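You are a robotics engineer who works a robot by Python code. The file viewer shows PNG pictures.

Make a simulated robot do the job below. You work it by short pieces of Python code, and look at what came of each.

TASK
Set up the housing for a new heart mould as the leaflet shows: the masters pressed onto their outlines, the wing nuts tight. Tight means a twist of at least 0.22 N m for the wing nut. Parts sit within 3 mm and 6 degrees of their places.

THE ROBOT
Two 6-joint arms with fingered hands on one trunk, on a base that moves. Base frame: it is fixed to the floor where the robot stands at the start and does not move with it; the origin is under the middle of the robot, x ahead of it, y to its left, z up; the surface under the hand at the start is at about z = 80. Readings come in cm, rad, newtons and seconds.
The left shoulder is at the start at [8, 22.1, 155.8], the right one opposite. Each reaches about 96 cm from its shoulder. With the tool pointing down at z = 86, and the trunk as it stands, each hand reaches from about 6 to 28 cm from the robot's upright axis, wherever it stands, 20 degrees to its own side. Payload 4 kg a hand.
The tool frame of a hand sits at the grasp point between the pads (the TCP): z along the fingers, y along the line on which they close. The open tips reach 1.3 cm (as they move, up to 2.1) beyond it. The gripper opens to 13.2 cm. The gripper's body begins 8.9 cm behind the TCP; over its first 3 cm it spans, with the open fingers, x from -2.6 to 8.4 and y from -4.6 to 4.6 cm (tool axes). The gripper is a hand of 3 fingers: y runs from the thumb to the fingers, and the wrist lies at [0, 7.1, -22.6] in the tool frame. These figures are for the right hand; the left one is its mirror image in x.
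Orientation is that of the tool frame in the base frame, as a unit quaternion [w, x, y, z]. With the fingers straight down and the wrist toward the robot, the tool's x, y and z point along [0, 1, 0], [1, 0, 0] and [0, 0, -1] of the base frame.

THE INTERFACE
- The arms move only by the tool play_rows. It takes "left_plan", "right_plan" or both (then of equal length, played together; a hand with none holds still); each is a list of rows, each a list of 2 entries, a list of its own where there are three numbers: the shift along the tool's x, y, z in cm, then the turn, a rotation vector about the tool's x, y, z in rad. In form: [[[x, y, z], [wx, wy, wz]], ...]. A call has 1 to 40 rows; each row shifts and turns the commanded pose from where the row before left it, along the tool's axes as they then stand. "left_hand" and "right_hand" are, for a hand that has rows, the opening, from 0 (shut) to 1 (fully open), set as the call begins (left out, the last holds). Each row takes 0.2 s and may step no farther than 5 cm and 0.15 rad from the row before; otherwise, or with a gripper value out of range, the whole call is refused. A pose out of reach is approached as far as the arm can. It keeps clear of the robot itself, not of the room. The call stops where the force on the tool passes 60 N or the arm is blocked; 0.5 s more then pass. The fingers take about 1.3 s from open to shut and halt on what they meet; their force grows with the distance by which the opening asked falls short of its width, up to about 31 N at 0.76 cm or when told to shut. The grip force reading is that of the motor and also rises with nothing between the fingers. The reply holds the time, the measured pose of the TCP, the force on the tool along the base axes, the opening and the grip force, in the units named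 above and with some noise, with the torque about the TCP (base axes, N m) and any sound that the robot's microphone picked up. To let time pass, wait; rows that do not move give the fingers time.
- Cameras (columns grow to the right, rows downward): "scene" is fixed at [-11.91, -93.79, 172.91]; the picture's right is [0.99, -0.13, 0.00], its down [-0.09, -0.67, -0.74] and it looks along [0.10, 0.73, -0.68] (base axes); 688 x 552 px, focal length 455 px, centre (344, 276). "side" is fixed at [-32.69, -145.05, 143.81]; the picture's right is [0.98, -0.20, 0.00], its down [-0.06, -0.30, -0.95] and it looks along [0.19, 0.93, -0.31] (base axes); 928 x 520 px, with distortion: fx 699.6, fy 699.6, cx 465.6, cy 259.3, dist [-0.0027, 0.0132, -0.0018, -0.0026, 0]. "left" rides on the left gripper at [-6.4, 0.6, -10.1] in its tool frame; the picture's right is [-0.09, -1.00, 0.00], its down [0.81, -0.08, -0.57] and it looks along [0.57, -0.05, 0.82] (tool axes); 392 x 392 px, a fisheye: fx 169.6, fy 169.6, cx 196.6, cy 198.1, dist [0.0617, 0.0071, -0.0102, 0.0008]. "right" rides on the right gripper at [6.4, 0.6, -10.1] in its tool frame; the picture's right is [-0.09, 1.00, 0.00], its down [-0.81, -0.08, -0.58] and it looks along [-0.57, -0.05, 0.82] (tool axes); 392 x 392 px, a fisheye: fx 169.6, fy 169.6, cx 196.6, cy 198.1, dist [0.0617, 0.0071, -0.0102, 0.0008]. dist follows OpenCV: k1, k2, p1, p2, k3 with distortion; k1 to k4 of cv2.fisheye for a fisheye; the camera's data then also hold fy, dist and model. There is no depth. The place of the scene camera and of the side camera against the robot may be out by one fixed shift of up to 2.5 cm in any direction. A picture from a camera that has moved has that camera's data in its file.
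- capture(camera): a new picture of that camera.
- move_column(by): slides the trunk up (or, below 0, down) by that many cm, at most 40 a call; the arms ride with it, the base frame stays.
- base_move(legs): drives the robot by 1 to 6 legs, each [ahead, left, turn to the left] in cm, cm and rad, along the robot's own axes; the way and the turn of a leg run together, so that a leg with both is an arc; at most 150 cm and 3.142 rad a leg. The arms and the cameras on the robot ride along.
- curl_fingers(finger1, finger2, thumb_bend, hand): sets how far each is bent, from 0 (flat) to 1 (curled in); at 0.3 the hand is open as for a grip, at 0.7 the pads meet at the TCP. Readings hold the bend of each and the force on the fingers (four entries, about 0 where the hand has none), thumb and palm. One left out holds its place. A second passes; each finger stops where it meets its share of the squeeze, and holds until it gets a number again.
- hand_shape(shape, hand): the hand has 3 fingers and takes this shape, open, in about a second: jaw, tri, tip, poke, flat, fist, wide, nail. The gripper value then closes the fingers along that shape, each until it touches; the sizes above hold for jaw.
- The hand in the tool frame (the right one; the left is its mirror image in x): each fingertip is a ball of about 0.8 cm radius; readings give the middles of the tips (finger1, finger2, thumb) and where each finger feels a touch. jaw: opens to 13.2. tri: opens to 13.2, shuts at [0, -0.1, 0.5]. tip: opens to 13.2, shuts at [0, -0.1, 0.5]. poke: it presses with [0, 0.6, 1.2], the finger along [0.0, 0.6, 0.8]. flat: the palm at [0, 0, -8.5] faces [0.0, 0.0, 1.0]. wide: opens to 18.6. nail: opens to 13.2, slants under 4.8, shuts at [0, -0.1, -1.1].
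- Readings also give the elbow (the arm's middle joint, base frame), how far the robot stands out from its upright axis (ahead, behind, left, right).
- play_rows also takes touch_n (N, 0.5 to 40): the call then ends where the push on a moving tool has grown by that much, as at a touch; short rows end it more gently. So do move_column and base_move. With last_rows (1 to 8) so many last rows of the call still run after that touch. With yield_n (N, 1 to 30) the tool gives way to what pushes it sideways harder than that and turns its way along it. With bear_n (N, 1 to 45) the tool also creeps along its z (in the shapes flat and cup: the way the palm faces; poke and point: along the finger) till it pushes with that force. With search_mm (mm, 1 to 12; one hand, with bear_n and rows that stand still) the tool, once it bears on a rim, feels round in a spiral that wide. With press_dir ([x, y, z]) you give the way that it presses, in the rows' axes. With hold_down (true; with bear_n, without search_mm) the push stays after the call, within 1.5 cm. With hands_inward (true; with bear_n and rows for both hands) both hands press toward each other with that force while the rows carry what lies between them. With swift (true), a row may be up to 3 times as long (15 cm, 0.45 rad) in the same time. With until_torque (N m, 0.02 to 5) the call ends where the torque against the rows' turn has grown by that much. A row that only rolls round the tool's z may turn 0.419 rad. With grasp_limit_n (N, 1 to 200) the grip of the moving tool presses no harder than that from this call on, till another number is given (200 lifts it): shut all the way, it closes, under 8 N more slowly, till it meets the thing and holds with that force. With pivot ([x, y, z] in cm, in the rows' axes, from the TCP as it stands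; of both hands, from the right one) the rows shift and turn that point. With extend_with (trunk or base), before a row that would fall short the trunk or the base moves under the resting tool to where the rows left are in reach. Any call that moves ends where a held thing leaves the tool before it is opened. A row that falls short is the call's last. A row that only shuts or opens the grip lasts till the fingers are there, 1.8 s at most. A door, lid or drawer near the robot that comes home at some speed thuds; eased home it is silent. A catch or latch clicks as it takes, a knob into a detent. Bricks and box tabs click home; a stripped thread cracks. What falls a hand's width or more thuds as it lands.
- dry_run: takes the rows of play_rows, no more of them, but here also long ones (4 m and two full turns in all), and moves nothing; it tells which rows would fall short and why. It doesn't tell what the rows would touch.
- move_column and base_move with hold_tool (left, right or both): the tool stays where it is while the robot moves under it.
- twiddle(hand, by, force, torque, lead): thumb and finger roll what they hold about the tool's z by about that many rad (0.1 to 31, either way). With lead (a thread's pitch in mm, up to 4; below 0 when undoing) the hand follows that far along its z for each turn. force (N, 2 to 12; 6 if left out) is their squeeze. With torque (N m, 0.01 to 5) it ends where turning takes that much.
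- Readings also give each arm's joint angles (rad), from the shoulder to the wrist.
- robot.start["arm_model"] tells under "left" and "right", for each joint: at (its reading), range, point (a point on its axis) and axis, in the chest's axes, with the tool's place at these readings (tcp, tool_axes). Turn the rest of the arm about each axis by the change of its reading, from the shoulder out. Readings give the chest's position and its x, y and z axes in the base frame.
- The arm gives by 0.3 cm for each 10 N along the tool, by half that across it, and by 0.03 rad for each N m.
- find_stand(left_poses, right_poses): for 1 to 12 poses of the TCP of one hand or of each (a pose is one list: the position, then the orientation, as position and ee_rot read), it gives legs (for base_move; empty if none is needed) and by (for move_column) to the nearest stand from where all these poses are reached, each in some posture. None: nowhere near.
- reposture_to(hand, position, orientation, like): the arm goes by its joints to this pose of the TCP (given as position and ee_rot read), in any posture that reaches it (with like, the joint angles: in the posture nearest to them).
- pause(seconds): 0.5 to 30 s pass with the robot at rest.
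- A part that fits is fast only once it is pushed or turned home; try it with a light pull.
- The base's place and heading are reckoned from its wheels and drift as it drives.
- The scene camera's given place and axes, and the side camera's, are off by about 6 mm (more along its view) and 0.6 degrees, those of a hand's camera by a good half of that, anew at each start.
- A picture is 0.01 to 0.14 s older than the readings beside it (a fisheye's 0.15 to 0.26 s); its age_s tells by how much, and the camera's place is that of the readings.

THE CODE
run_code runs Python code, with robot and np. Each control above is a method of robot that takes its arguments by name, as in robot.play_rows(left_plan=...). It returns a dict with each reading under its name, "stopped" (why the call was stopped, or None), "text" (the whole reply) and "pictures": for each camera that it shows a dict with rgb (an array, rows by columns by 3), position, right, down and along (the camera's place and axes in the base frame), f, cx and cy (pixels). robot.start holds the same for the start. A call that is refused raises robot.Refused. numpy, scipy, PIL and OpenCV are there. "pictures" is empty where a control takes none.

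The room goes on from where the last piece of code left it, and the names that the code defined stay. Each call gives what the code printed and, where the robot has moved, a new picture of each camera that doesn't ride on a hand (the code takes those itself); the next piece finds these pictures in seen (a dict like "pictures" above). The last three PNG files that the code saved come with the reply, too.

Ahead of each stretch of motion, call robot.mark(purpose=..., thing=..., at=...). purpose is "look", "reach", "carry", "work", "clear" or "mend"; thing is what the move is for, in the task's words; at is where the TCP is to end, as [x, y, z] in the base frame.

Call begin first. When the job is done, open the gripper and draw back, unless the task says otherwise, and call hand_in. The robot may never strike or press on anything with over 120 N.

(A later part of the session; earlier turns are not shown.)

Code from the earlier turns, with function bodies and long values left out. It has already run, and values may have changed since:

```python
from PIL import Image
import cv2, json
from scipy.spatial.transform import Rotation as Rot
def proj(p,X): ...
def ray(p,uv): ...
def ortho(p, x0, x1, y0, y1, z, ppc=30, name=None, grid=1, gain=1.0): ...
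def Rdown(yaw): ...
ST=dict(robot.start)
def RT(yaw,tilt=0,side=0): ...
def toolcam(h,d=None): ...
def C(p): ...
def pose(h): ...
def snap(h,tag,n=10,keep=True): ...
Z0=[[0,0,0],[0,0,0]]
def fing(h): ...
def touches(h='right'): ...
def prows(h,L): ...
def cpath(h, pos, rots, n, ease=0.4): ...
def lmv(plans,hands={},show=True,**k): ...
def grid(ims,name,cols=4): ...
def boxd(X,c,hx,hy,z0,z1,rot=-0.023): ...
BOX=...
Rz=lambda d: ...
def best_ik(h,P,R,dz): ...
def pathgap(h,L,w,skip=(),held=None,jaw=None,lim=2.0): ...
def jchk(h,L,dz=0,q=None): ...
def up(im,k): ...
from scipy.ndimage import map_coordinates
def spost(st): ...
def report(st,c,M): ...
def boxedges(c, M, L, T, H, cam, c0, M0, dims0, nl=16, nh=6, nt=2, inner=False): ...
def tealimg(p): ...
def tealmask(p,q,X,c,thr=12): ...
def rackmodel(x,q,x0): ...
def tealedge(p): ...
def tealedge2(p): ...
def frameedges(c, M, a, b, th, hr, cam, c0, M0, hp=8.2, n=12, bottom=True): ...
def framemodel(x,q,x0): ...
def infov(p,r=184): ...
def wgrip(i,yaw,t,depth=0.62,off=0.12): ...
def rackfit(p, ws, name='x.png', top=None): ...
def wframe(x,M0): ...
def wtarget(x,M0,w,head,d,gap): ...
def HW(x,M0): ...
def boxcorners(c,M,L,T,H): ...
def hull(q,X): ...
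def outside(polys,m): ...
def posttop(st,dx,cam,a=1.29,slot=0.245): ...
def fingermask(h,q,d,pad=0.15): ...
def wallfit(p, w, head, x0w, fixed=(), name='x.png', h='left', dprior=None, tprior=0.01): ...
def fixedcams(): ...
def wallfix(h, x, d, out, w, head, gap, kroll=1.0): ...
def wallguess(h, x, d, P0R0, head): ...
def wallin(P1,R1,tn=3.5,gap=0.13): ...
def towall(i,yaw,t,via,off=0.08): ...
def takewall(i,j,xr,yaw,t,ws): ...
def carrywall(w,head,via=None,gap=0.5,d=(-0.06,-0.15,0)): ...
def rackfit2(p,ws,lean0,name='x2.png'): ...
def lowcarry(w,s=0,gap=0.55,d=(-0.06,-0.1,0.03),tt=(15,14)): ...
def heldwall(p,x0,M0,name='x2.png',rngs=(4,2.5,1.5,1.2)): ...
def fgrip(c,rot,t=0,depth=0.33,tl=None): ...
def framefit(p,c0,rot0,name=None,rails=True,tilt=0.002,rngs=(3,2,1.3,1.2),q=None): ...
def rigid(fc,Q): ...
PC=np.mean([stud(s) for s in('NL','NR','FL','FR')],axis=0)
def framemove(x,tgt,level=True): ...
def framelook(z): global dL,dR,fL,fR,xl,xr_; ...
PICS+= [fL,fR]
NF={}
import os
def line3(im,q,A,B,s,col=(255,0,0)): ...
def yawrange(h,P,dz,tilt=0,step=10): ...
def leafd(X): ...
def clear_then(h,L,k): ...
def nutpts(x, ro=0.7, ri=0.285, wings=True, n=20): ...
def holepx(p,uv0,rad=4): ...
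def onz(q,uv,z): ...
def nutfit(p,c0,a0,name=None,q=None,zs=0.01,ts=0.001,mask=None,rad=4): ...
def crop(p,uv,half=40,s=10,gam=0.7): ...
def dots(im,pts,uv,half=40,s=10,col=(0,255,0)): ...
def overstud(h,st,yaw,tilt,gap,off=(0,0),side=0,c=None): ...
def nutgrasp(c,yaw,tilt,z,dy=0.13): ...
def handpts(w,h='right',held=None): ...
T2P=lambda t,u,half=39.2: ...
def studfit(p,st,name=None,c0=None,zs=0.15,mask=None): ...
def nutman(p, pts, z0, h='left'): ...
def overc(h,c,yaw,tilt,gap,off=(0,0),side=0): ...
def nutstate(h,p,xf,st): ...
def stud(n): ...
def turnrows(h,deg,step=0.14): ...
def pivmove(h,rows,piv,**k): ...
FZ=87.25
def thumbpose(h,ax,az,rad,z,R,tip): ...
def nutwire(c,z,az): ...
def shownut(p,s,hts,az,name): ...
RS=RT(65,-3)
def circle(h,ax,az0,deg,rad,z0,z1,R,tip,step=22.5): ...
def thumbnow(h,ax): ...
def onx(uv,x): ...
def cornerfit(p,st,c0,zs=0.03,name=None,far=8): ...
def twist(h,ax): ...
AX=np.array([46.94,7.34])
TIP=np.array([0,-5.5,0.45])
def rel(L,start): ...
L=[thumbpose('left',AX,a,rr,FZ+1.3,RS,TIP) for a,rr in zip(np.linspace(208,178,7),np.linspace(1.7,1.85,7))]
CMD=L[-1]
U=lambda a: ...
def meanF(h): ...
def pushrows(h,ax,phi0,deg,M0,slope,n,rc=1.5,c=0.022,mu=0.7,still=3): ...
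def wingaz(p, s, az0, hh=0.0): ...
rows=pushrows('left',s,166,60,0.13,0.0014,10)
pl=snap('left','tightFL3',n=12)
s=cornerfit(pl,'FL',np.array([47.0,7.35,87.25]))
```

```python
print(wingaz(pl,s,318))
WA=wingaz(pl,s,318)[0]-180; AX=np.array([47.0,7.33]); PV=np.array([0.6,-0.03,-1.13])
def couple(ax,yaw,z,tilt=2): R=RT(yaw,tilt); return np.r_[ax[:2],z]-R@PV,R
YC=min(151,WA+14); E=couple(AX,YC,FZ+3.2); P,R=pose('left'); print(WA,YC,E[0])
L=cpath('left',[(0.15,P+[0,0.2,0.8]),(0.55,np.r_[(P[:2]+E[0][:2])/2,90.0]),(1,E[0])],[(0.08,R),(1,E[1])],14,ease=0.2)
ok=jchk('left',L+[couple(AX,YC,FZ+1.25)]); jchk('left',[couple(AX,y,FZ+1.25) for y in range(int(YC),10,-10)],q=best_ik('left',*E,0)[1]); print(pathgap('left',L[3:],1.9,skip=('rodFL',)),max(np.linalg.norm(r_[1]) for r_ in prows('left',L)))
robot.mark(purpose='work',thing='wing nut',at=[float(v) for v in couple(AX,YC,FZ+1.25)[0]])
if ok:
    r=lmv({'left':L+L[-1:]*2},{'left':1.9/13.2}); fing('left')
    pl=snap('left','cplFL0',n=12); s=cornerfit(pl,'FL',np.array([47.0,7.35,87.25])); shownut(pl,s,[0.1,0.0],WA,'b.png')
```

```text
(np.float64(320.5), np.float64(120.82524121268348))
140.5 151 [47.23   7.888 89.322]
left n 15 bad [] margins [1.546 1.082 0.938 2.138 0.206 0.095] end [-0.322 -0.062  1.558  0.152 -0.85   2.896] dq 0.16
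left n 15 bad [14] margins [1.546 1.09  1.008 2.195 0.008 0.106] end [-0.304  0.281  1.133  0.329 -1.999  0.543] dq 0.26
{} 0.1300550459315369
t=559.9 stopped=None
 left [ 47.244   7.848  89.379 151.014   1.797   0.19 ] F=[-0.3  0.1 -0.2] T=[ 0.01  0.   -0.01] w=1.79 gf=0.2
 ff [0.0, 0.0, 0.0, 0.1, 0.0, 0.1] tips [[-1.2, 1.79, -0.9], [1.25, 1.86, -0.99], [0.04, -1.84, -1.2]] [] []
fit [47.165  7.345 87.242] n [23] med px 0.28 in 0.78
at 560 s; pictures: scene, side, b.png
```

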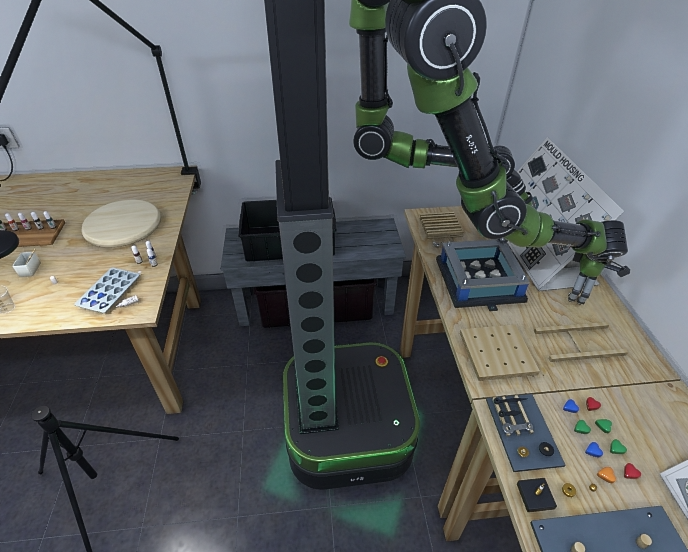

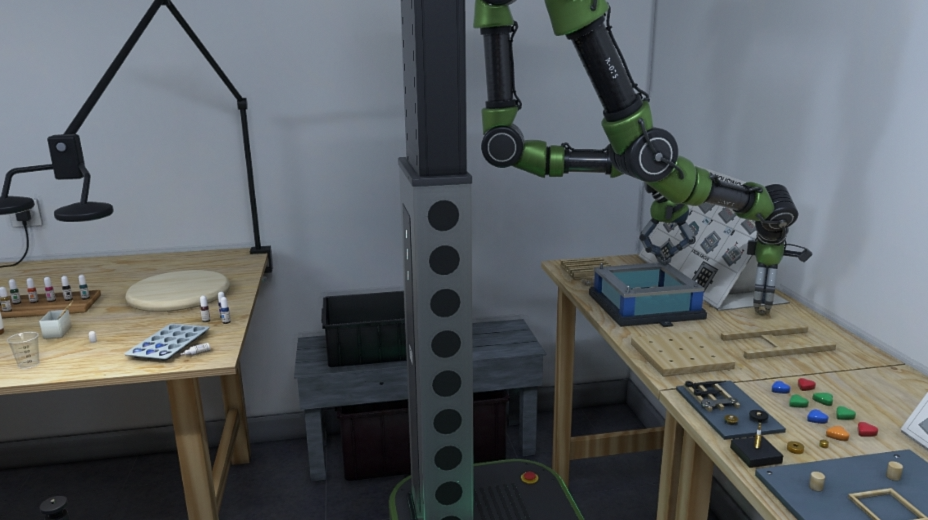

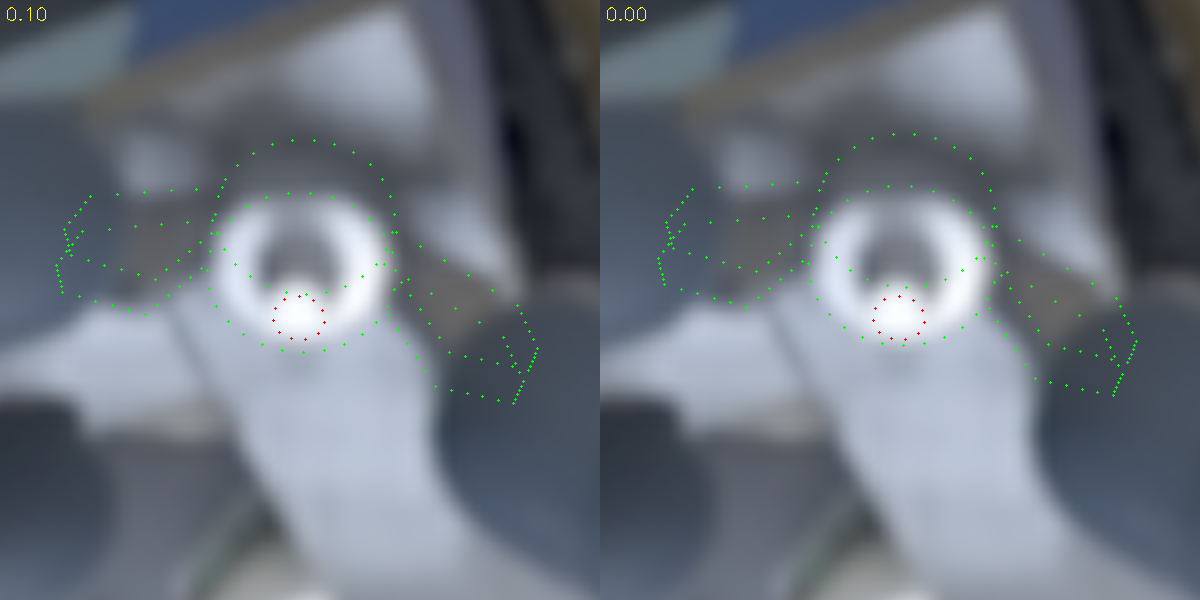

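```python
E=couple(s,151,FZ+1.27); P,R=pose('left'); print(P+R@PV,E[0])
L=[(np.r_[E[0][:2],z],E[1]) for z in np.r_[np.linspace(P[2]-0.4,E[0][2]+0.3,4),E[0][2]+0.15,E[0][2],E[0][2],E[0][2]]]
r=lmv({'left':L},{'left':1.45/13.2},touch_n=6); fing('left')
pl=snap('left','cplFL1',n=12); u1=proj(C(pl),s+[0,0,0.9]); Image.fromarray(crop(pl,u1)).save('a.png'); twist('left',s)
```

```text
[47.012  7.294 90.509] [47.396  7.904 87.392]
t=561.4 stopped=stopped in row 5 (left hand): the force on the tool changed by as much as was asked; the commanded pose now lies on the row's line, as far along as the tool got
 left [ 47.396   7.94   88.547 151.113   2.041  -0.075] F=[-0.5 -1.2  1.9] T=[0.02 0.   0.03] w=1.54 gf=0.1
 ff [0.0, 1.9, 0.0, 0.0, 0.5, 0.0] tips [[-1.14, 1.54, -1.08], [1.2, 1.6, -1.08], [-0.05, -1.55, -1.23]] ['left_touch: [-, [0.63, 1.39, -0.68], [0.59, -1.55, -0.63]]'] []
twist by wrist 0.030 | touch 1 r=1.45 az=151 z=89.28 twist by F 0.019 | touch 2 r=1.49 az=333 z=89.12 twist by F -0.019 |F|=2.3 []
at 561 s; pictures: scene, side, a.png
```

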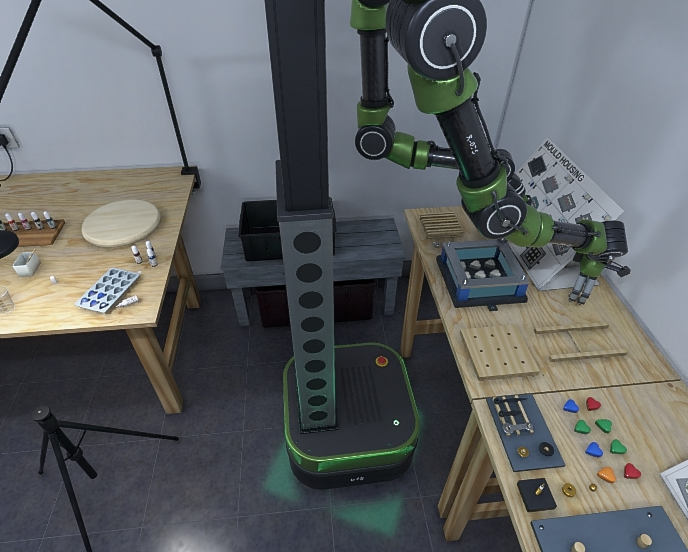

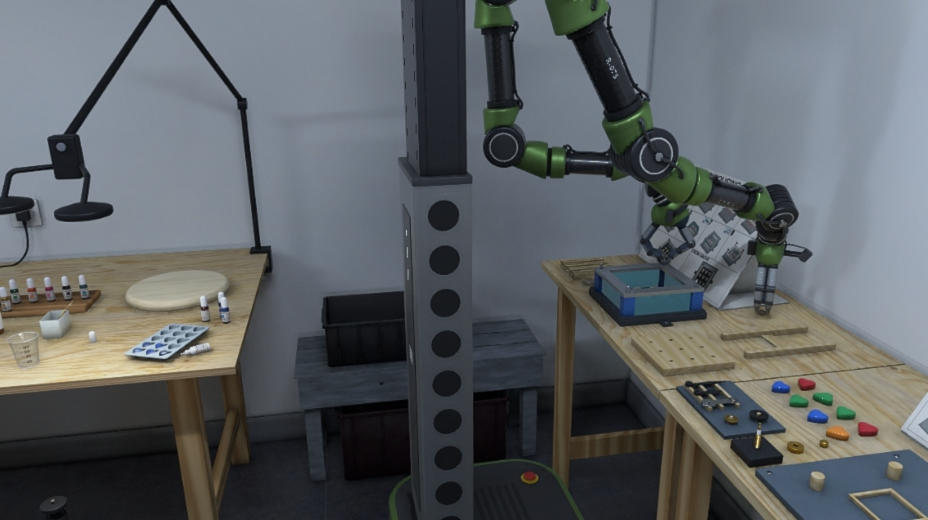

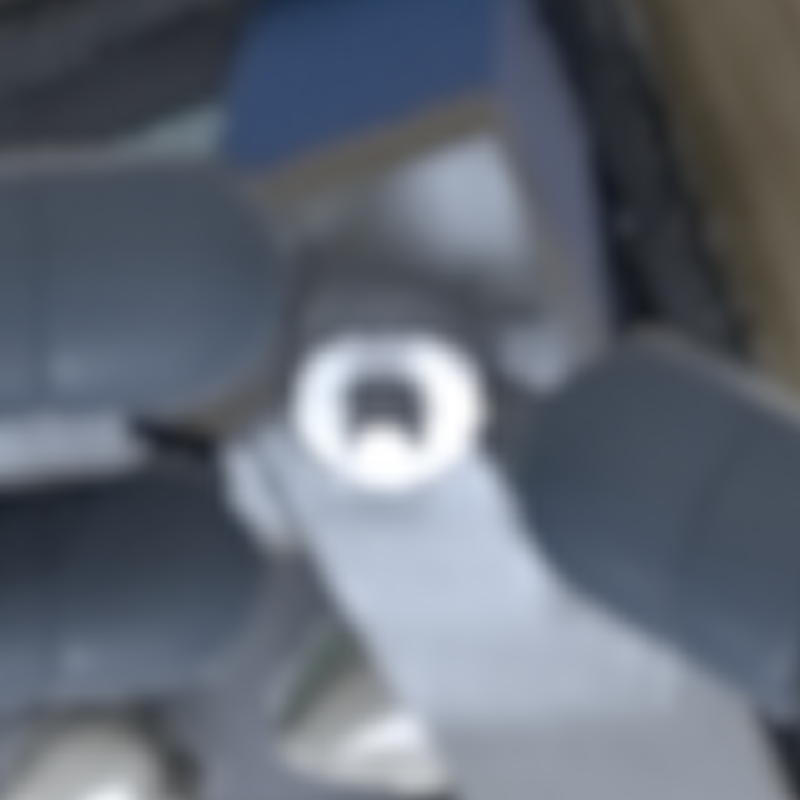

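```python
P,R=pose('left'); A0=(P+R@PV)[:2]; print(A0)
L=[couple(A0,154.3,z) for z in(89.7,89.5,89.25,89.0,88.8,88.65,88.65,88.65)]
jchk('left',L)
r=lmv({'left':L},touch_n=14); fing('left'); twist('left',A0)
pl=snap('left','cplFL2',n=12); Image.fromarray(crop(pl,u1)).save('a.png')
```

```text
[47.167  7.379]
left n 8 bad [0, 1, 2, 3] margins [1.539 1.089 0.972 2.762 1.131 0.017] end [-0.329 -0.058  1.557  0.1   -0.845  2.981] dq 0.08
t=563.2 stopped=None
 left [ 47.284   7.973  87.455 154.349   2.077  -0.031] F=[-0.9  0.6  1.6] T=[ 0.02 -0.03  0.09] w=1.51 gf=0.0
 ff [0.1, 1.3, 0.0, 0.0, 1.8, 0.0] tips [[-1.14, 1.54, -1.08], [1.18, 1.54, -1.08], [0.01, -1.71, -1.17]] ['left_touch: [-, [0.53, 1.33, -1.12], [0.73, -1.47, -1.25]]'] []
twist by wrist 0.096 | touch 1 r=1.44 az=152 z=88.62 twist by F -0.002 | touch 2 r=1.37 az=328 z=88.65 twist by F 0.001 |F|=1.9 ['left_mean force: [0.44, 0.25, 1.39]', 'right_mean force: [-0.2, -0.22, -0.35]']
at 563 s; pictures: scene, side, a.png
```

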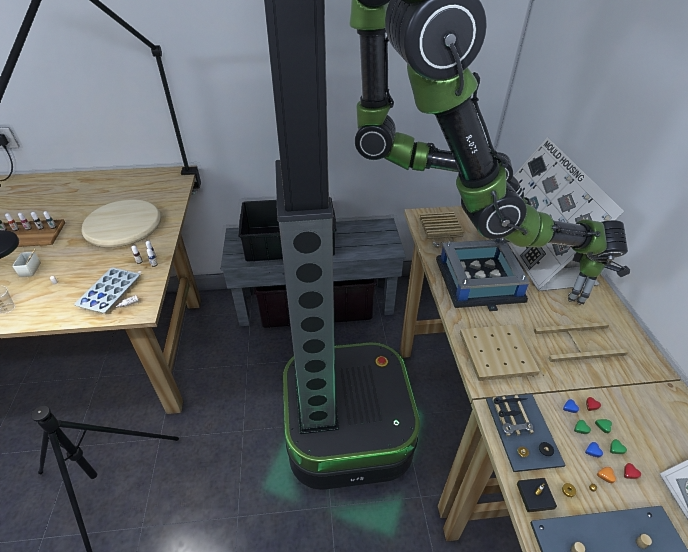

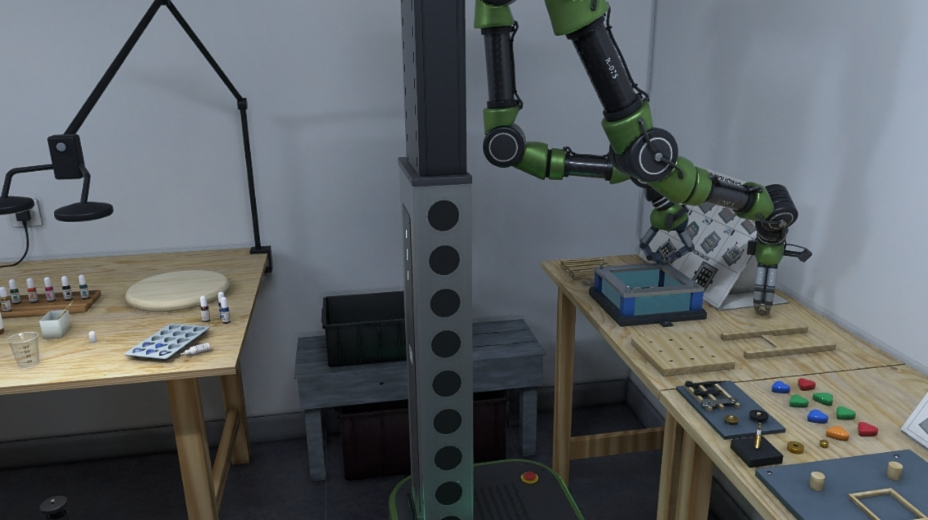

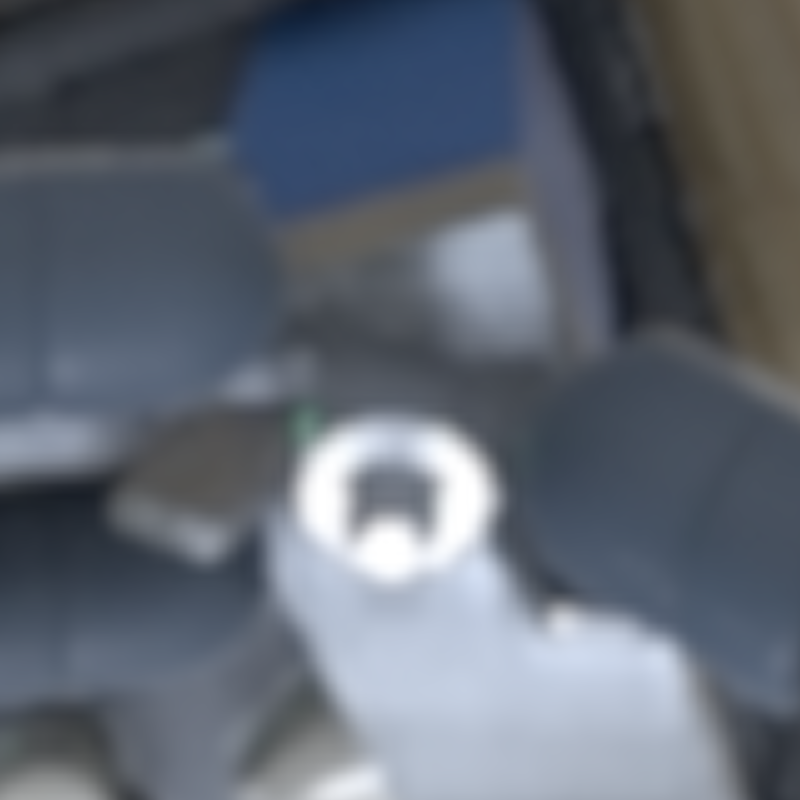

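```python
rows,ax=turnrows('left',100,0.11)
r=pivmove('left',rows+[Z0]*3,[0.6,-0.05,-1.13],until_torque=0.32); print(r['text'][-250:])
P,R=pose('left'); A1=(P+R@PV)[:2]; print(A1); twist('left',A1)
pl=snap('left','cplFL3',n=12); Image.fromarray(np.hstack([up(pl['rgb'],2),crop(pl,u1,39.2)])).save('a.png')
```

```text
t=568.0 stopped=stopped in row 10 (left hand): the torque grew by the amount asked; the commanded pose is now the measured one
 left [ 47.564   7.525  87.357 100.85    2.009   0.37 ] F=[0.6 0.3 0.8] T=[0.   0.02 0.13] w=1.41 gf=0.0
 ff [0.1, 4.7, 0.0, 0.0, 5.3, 0.0] tips [[-1.14, 1.54, -1.08], [1.18, 1.54, -1.08], [0.03, -1.57, -1.21]] ['left_touch: [-, [0.62, 1.53, -1.04], [0.69, -1.5, -1.26]]'] []
[68.5, 29.0, 30.6, 29.7]
chest position: [0.51, -0.03, 154.4]
chest axes: [[1.0, 0.0, -0.0025], [0.0, 1.0, 0.0001], [0.0025, -0.0001, 1.0]]
stopped in row 10 (left hand): the torque grew by the amount asked; the commanded pose is now the measured one
[46.995  7.345]
twist by wrist 0.131 | touch 1 r=1.56 az=102 z=88.45 twist by F -0.010 | touch 2 r=1.48 az=277 z=88.57 twist by F 0.009 |F|=1.0 []
at 568 s; pictures: scene, side, a.png
```

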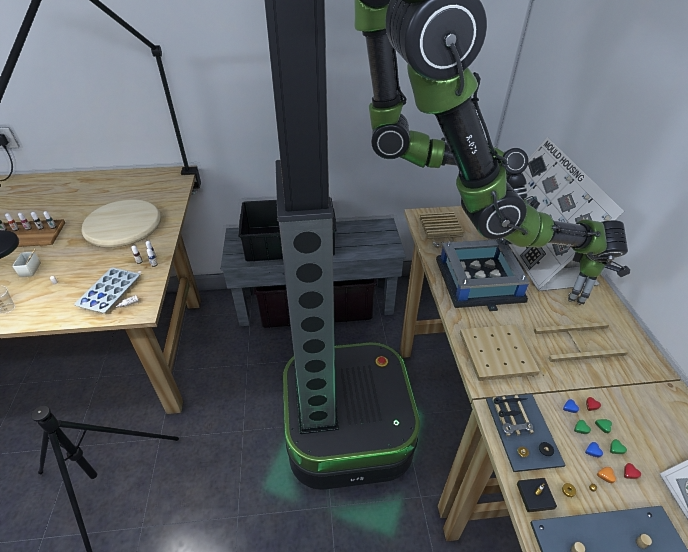

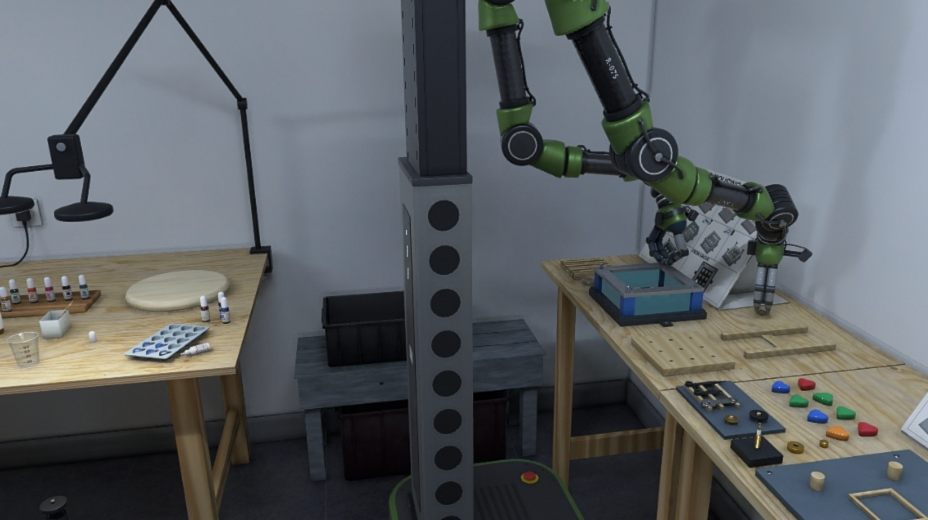

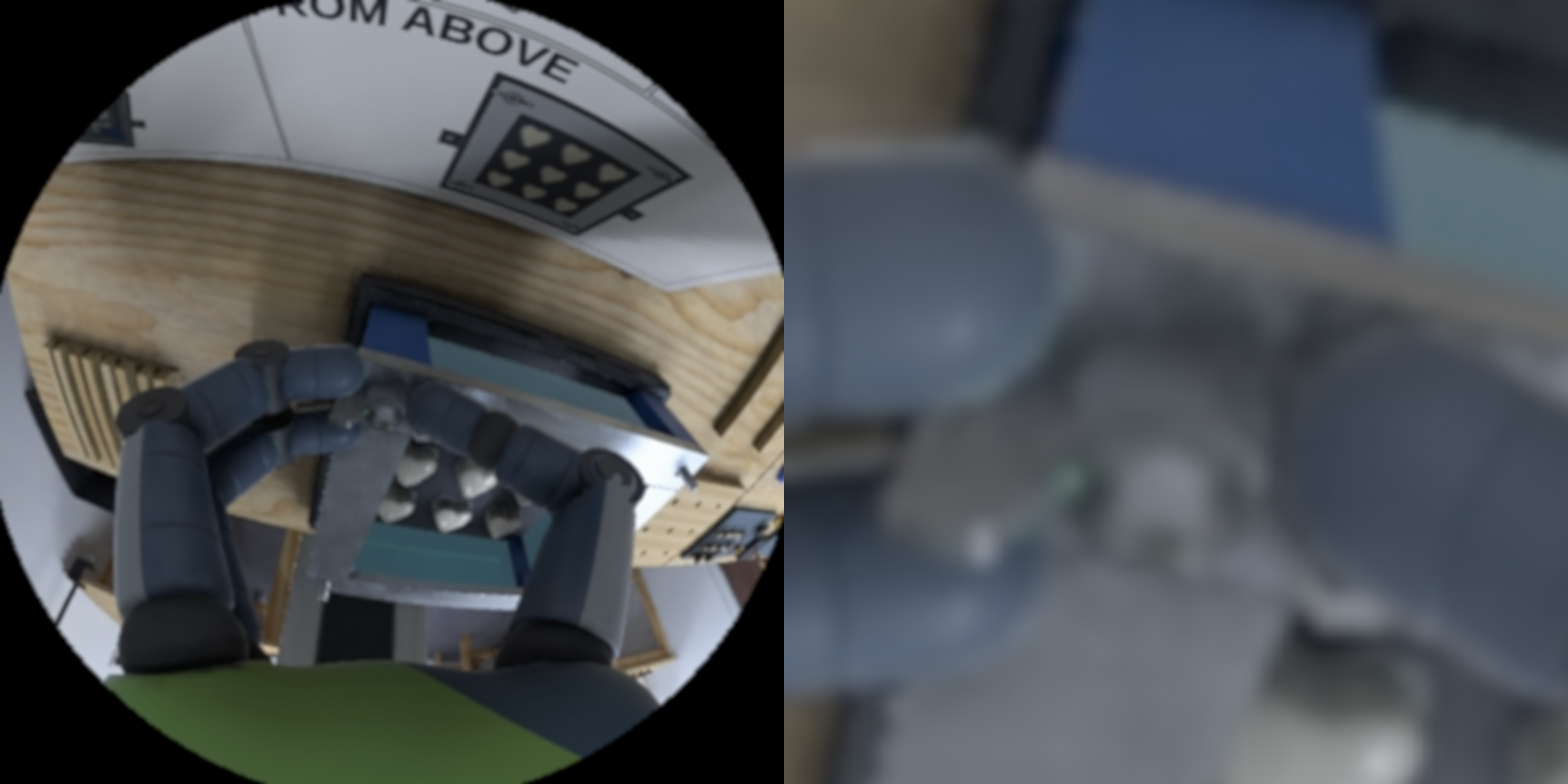

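```python
rows,ax=turnrows('left',5,0.03)
r=pivmove('left',rows+[Z0]*4,[0.6,-0.05,-1.13]); twist('left',A1)
pl2=snap('left','cplFL4',n=12); Image.fromarray(np.hstack([crop(pl,u1,39.2),crop(pl2,u1,39.2)])).save('a.png'); print([l for l in r['text'].split('\n') if l.startswith('left')])
```

```text
t=569.5 stopped=None
 left [47.592  7.503 87.319 96.255  2.037  0.467] F=[1.3 0.3 0. ] T=[-0.03 -0.02  0.4 ] w=1.52 gf=0.1
 ff [0.1, 11.5, 0.1, 0.0, 12.1, 0.0] tips [[-1.14, 1.54, -1.08], [1.18, 1.54, -1.08], [0.03, -1.57, -1.21]] ['left_touch: [-, [0.65, 1.54, -1.07], [0.57, -1.62, -1.25]]'] []
twist by wrist 0.400 | touch 1 r=1.59 az=97 z=88.45 twist by F -0.021 | touch 2 r=1.57 az=278 z=88.52 twist by F 0.021 |F|=1.3 ['left_mean force: [0.56, 0.8, 0.01]', 'right_mean force: [-0.37, 0.13, 0.01]']
['left_position: [47.58, 7.49, 87.32]', 'left_ee_rot: [-0.005, -0.054, 0.998, 0.018]', 'left_contact_force: [1.3, 0.3, 0.0]', 'left_mean force: [0.56, 0.8, 0.01]', 'left_wrist_torque: [-0.03, -0.02, 0.4]', 'left_width: 1.52', 'left_finger_force: 0.1', 'left_shape: nail', 'left_bend: [0.71, 0.71, 0.51]', 'left_finger forces: [0.1, 11.5, 0.1, 0.0, 12.1, 0.0]', 'left_fingertips: [[-1.14, 1.54, -1.08], [1.18, 1.54, -1.08], [0.03, -1.57, -1.21]]', 'left_touch: [-, [0.65, 1.54, -1.07], [0.57, -1.62, -1.25]]', 'left_joint angles: [-0.211, 0.059, 0.0, 1.424, 0.653, -1.311, 1.773]', 'left_elbow: [13.87, 21.12, 117.31]', "left joints allow a turn about the tool's z of: [1.396, -0.873]"]
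at 570 s; pictures: scene, side, a.png
```

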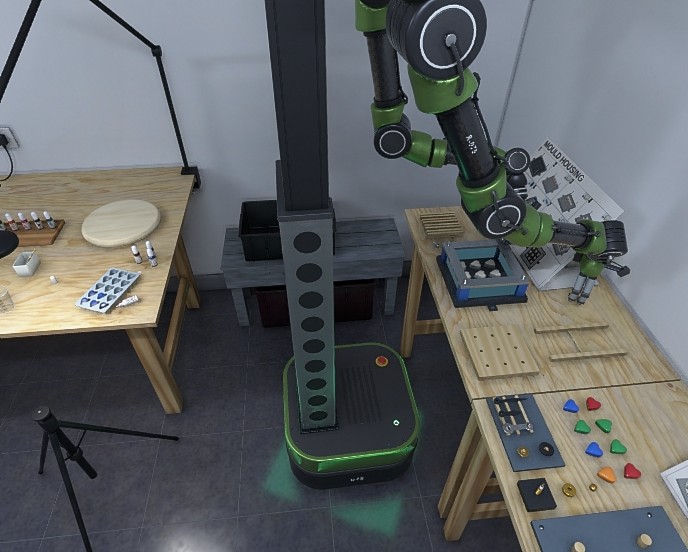

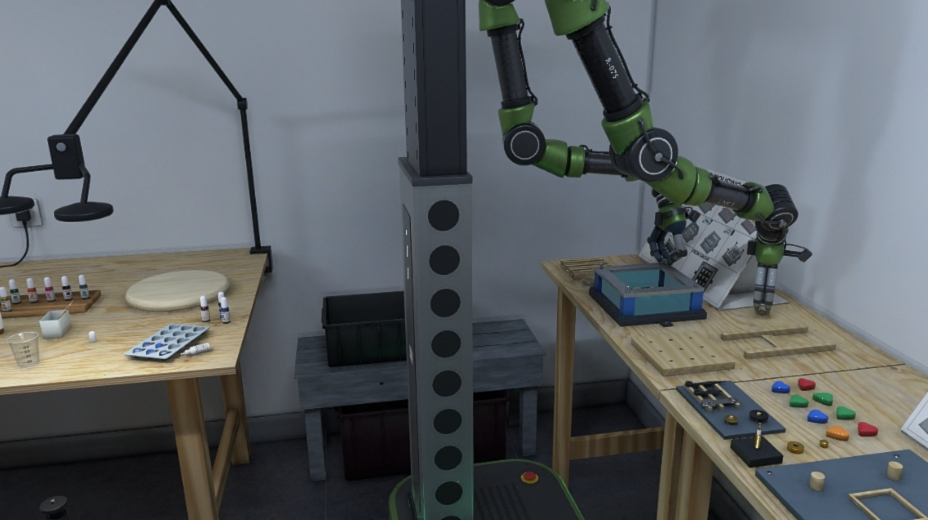

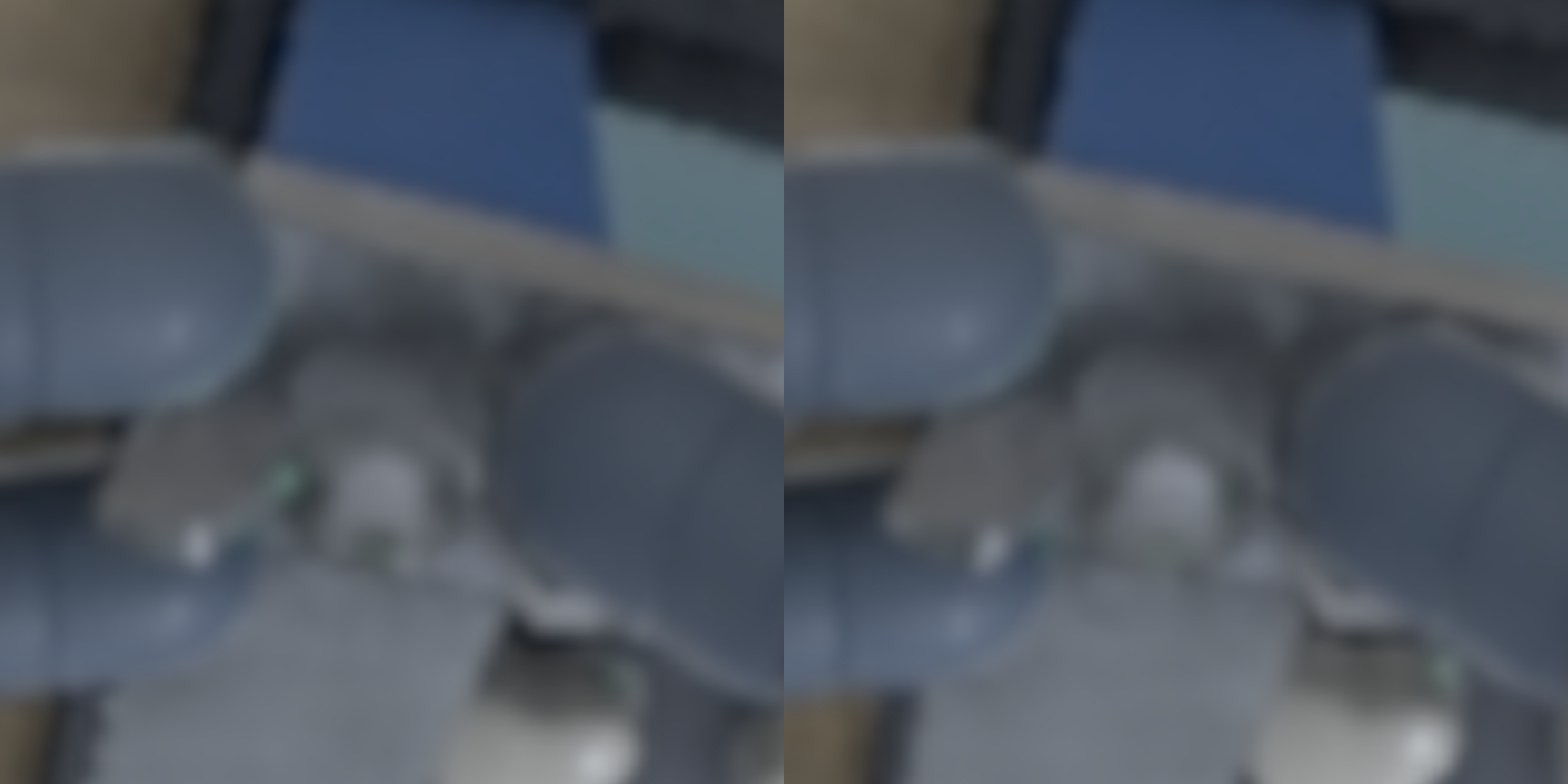

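```python
tc=toolcam('left'); pn=[p for p in PICS if p['tag']=='standL1c'][0]
H=handpts(1.54,'left'); im=up(np.asarray(pn['rgb'])[140:340,40:360]*1.5,5).copy()
for x,y,z,rr in H:
    if z>-9.5 and x<=0:
        u=proj(tc,np.array([x,y,z])); cv2.circle(im,(int((u[0]+.5-40)*5),int((u[1]+.5-140)*5)),int(5*173*rr/np.linalg.norm(np.array([x,y,z])-tc['position'])),(255,255,0),1)
Image.fromarray(im).save('a.png')
ims=[]
for i in(68,77,81,13):
    im=ortho(C(PICS[i]),26,42,7,25,82.1,44,'t.png',gain=1.5); ims.append(np.array(Image.open('t.png')))
os.remove('t.png'); grid(ims,'b.png',2)
```

```text
at 570 s; pictures: a.png, b.png
```

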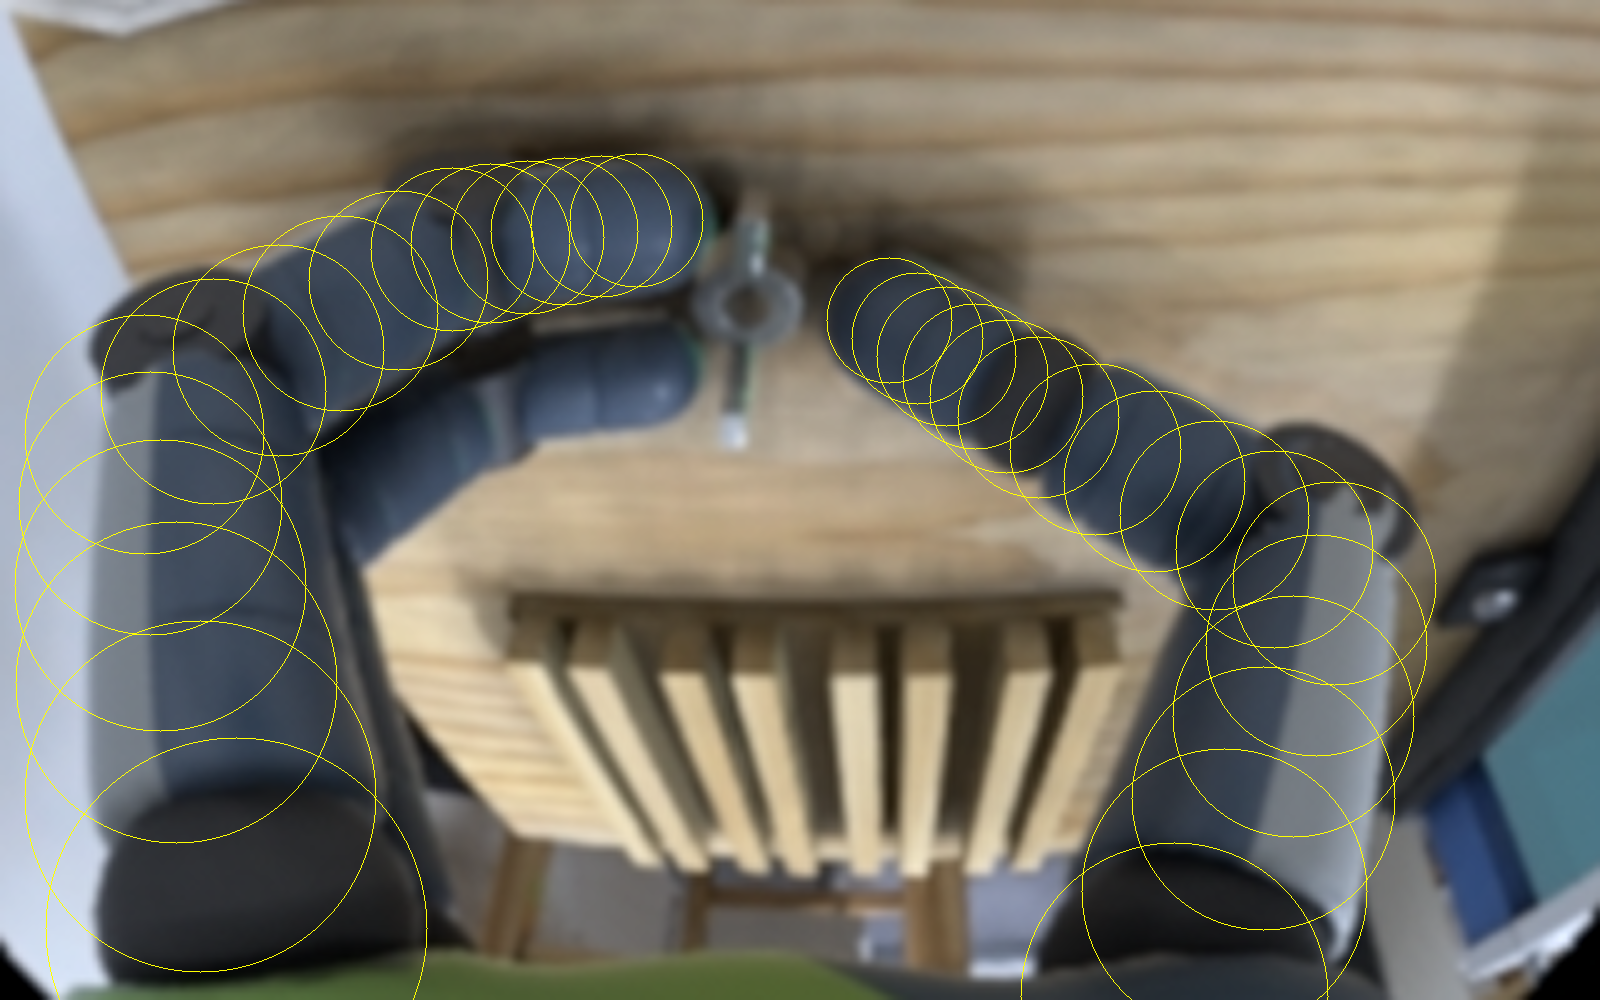

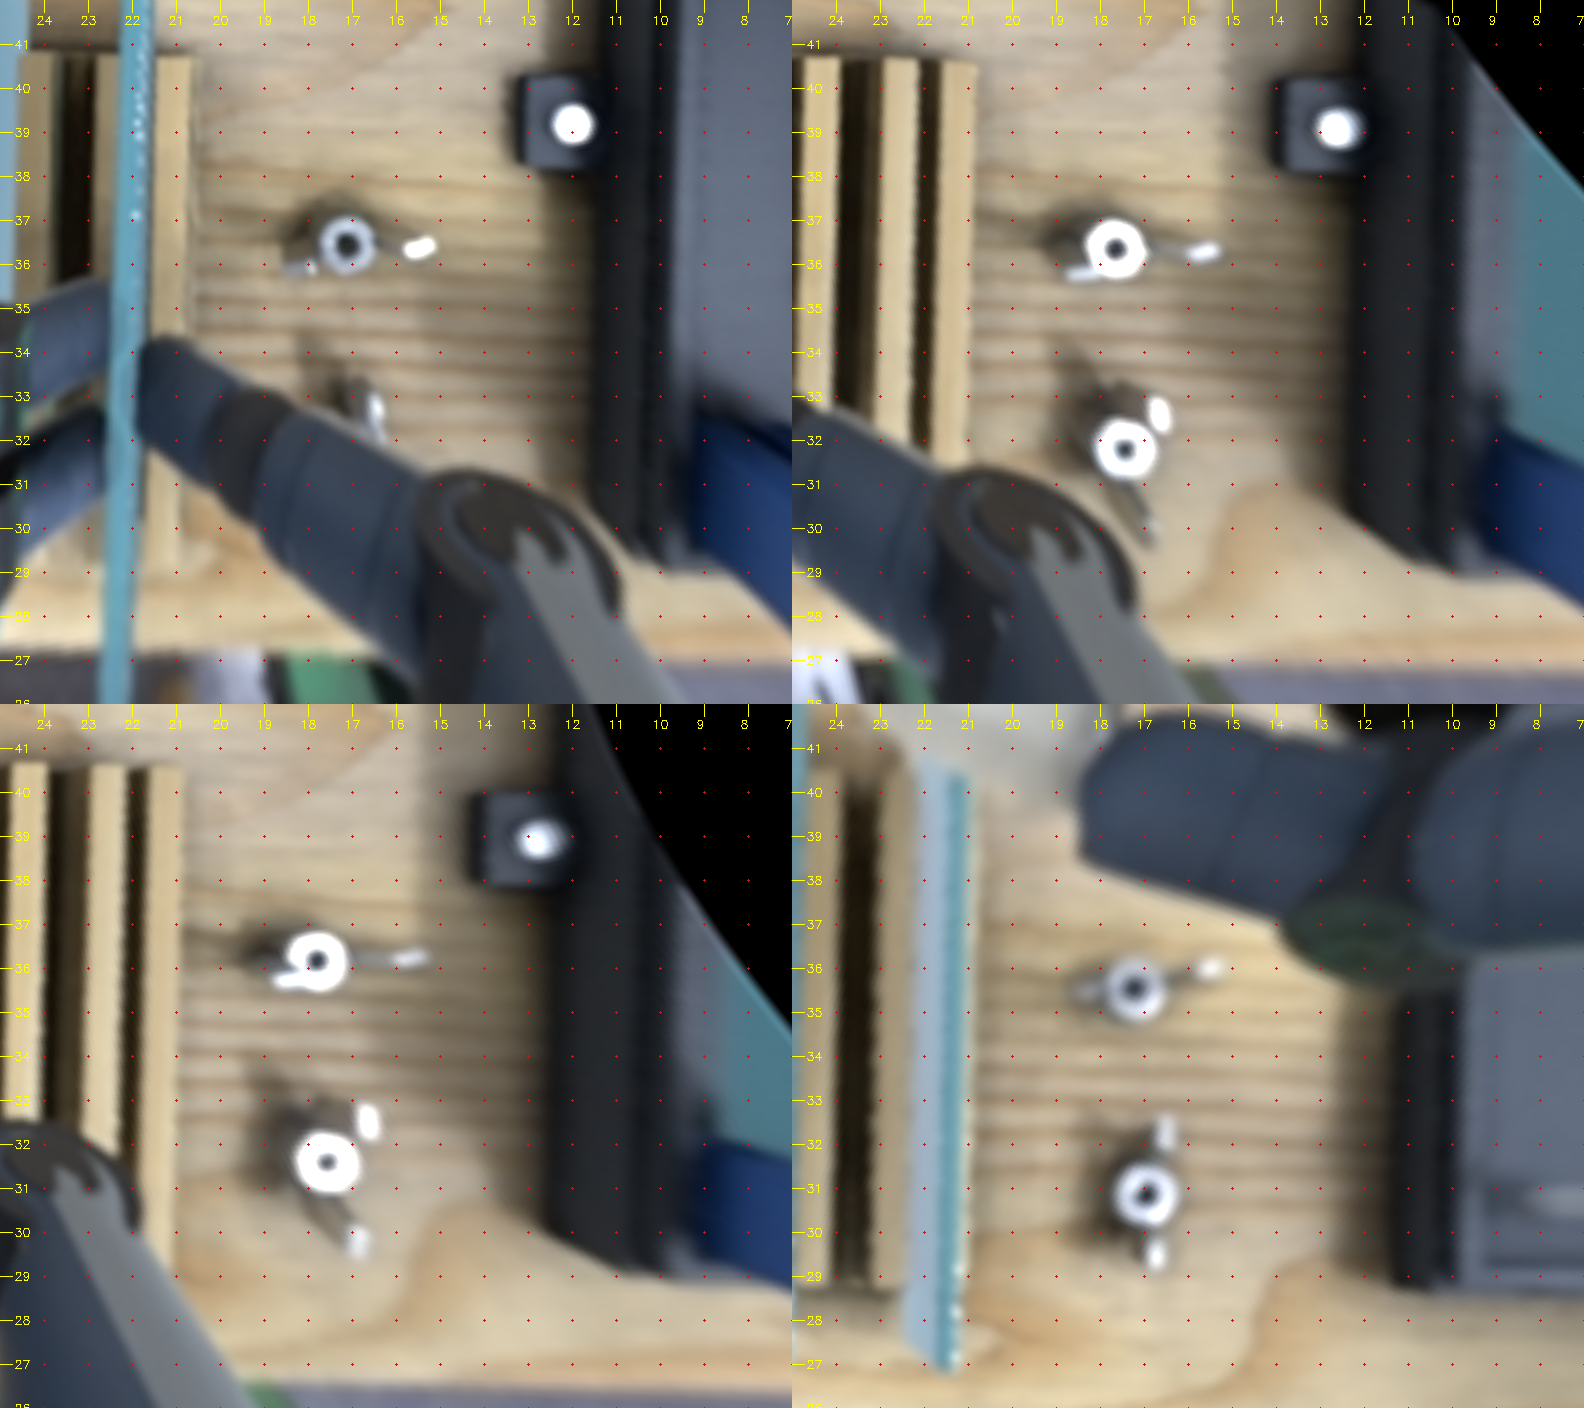

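```python
def onx(uv,x,tc=toolcam('left')): d=ray(tc,np.array(uv,float)); return tc['position']+d*(x-tc['position'][0])/d[0]
T5=lambda t:np.array(t)/5+[40,140]-.5
print('finger knuckle',onx(T5((178,325)),-2.2),'outer',onx(T5((88,345)),-2.2),'distal',onx(T5((450,190)),-2.05),onx(T5((395,180)),-2.0))
print('thumb knuckle',onx(T5((1340,480)),-1.1),'outer',onx(T5((1413,515)),-1.1),'distal',onx(T5((1045,375)),-0.8), 'back line',onx(T5((1130,365)),-0.45),onx(T5((1260,428)),-0.5))
def nailpts(w,h='left'):
    s=w/2+0.85; k=(w-1.54)/2; H=[]
    for x,sg in[(1.2,1),(-1.2,1),(0,-1)]:
        J=np.array([[x,s,-1.1],[x,s+2.05,-2.0],[x,5.35+0.55*k,-4.75],[x,3.2,-9]]) if sg>0 else np.array([[x,-s,-1.18],[x,-(s+1.6),-2.65],[x,-(5.95+0.55*k),-5.1],[x,-3.2,-9]]); r=[.8,.92,1.1,1.2]
        for i in range(3):
            for t in np.linspace(0,1,7): H.append(np.r_[J[i]+(J[i+1]-J[i])*t,r[i]+(r[i+1]-r[i])*t])
    return np.array(H)
im=up(np.asarray(pn['rgb'])[140:340,40:360]*1.5,5).copy()
for x,y,z,rr in nailpts(1.54):
    if x<=0:
        u=proj(tc,np.array([x,y,z])); cv2.circle(im,(int((u[0]+.5-40)*5),int((u[1]+.5-140)*5)),int(5*173*rr/np.linalg.norm(np.array([x,y,z])-tc['position'])),(255,255,0),1)
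Image.fromarray(im).save('a.png')
BOX['rack']=(np.array([34.9,26.8]),6.0,6.0,79,82.1,np.radians(-1.3)); BOX['foot']=(PC,11.1,11.1,79,81.3,np.radians(-1.34))
def nutcloud(c,az,z=80.0):
    X=[[r*np.cos(a),r*np.sin(a),zz] for a in np.linspace(0,6.28,16) for r in(0.72,) for zz in(0.4,0.88)]+[[sg*r,v,zz] for sg in(1,-1) for r in(0.8,1.1,1.45,1.8) for v in(0.16,-0.16) for zz in(0.9,1.3,1.75)]
    return np.array(X)@Rz(az).T+np.r_[c[:2],z]
def graspgap(c,az,yaw,tilt,w,dx,dy,others=(),z=79.78):
    P,R=nutgrasp(c,yaw,tilt,z,dy); P=P+Rdown(yaw)@[dx,0,0]; H=nailpts(w); out={}
    for up_ in(0,0.5,1,2,3):
        X=H[:,:3]@R.T+P+[0,0,up_]
        for n in('rack','fL','pNL','plate','foot','wL'): out[n]=min(out.get(n,9),(boxd(X,*BOX[n])-H[:,3]).min())
        for n,N in[('nut',nutcloud(c,az))]+list(others): out[n]=min(out.get(n,9),(np.linalg.norm(X[:,None]-N[None],axis=2)-H[:,3:4]).min())
    return out
N3=[('L3',nutcloud(NF['L3'],100.8))]
for yaw in list(range(56,130,10))+list(range(-124,-55,10)):
    best=max(((min(g.values()),w,dx,dy,g) for w in(1.3,1.6,2.0,2.4) for dx in(-0.15,0,0.15) for dy in(-0.3,-0.15,0,0.15,0.3,0.45) for g in[graspgap(NF['L2'],-4,yaw,3.5,w,dx,dy,N3)]),key=lambda b:b[0])
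    print(yaw,np.round(best[:4],2),{k:round(v,2) for k,v in best[4].items() if v<0.8})
```

```text
finger knuckle [-2.2    5.081 -4.913] outer [-2.2    5.821 -5.296] distal [-2.05   3.495 -2.138] [-2.     4.235 -1.895]
thumb knuckle [-1.1   -5.782 -4.811] outer [-1.1   -6.489 -5.319] distal [-0.8   -3.017 -2.993] back line [-0.45  -4.423 -2.291] [-0.5   -5.754 -3.405]
56 [-0.24  2.    0.    0.3 ] {'rack': np.float64(-0.24), 'nut': np.float64(-0.24), 'L3': np.float64(0.66)}
66 [-0.17  2.   -0.15  0.45] {'rack': np.float64(-0.17), 'fL': np.float64(0.31), 'pNL': np.float64(0.45), 'nut': np.float64(-0.13)}
76 [-0.05  1.3  -0.15  0.3 ] {'rack': np.float64(-0.05), 'fL': np.float64(-0.02), 'pNL': np.float64(0.08), 'nut': np.float64(-0.04)}
86 [-0.09  1.3  -0.15  0.15] {'rack': np.float64(-0.09), 'fL': np.float64(0.01), 'pNL': np.float64(0.11), 'nut': np.float64(0.18)}
96 [-0.07  1.3  -0.15  0.3 ] {'rack': np.float64(-0.04), 'fL': np.float64(-0.07), 'pNL': np.float64(0.03), 'nut': np.float64(0.02)}
106 [-0.17  1.6   0.15  0.3 ] {'rack': np.float64(-0.17), 'fL': np.float64(0.03), 'pNL': np.float64(0.3), 'nut': np.float64(-0.17)}
116 [-0.27  2.4   0.15  0.45] {'rack': np.float64(-0.27), 'fL': np.float64(0.11), 'nut': np.float64(-0.25)}
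126 [-0.28  2.    0.15  0.  ] {'rack': np.float64(-0.28), 'nut': np.float64(-0.25)}
-124 [ 0.22  2.    0.15 -0.15] {'rack': np.float64(0.22), 'nut': np.float64(0.23)}
-114 [ 0.07  2.    0.15 -0.3 ] {'rack': np.float64(0.07), 'fL': np.float64(0.7), 'nut': np.float64(0.08)}
-104 [-0.03  1.6   0.15 -0.15] {'rack': np.float64(-0.03), 'nut': np.float64(0.02)}
-94 [-0.08  1.6   0.15 -0.15] {'rack': np.float64(-0.08), 'nut': np.float64(0.05)}
-84 [-0.05  1.6  -0.15 -0.15] {'rack': np.float64(-0.05), 'nut': np.float64(0.04)}
-74 [ 0.02  1.6  -0.15 -0.15] {'rack': np.float64(0.02), 'nut': np.float64(0.02)}
-64 [ 0.08  2.   -0.15 -0.15] {'rack': np.float64(0.08), 'nut': np.float64(0.22)}
at 570 s; pictures: a.png
```

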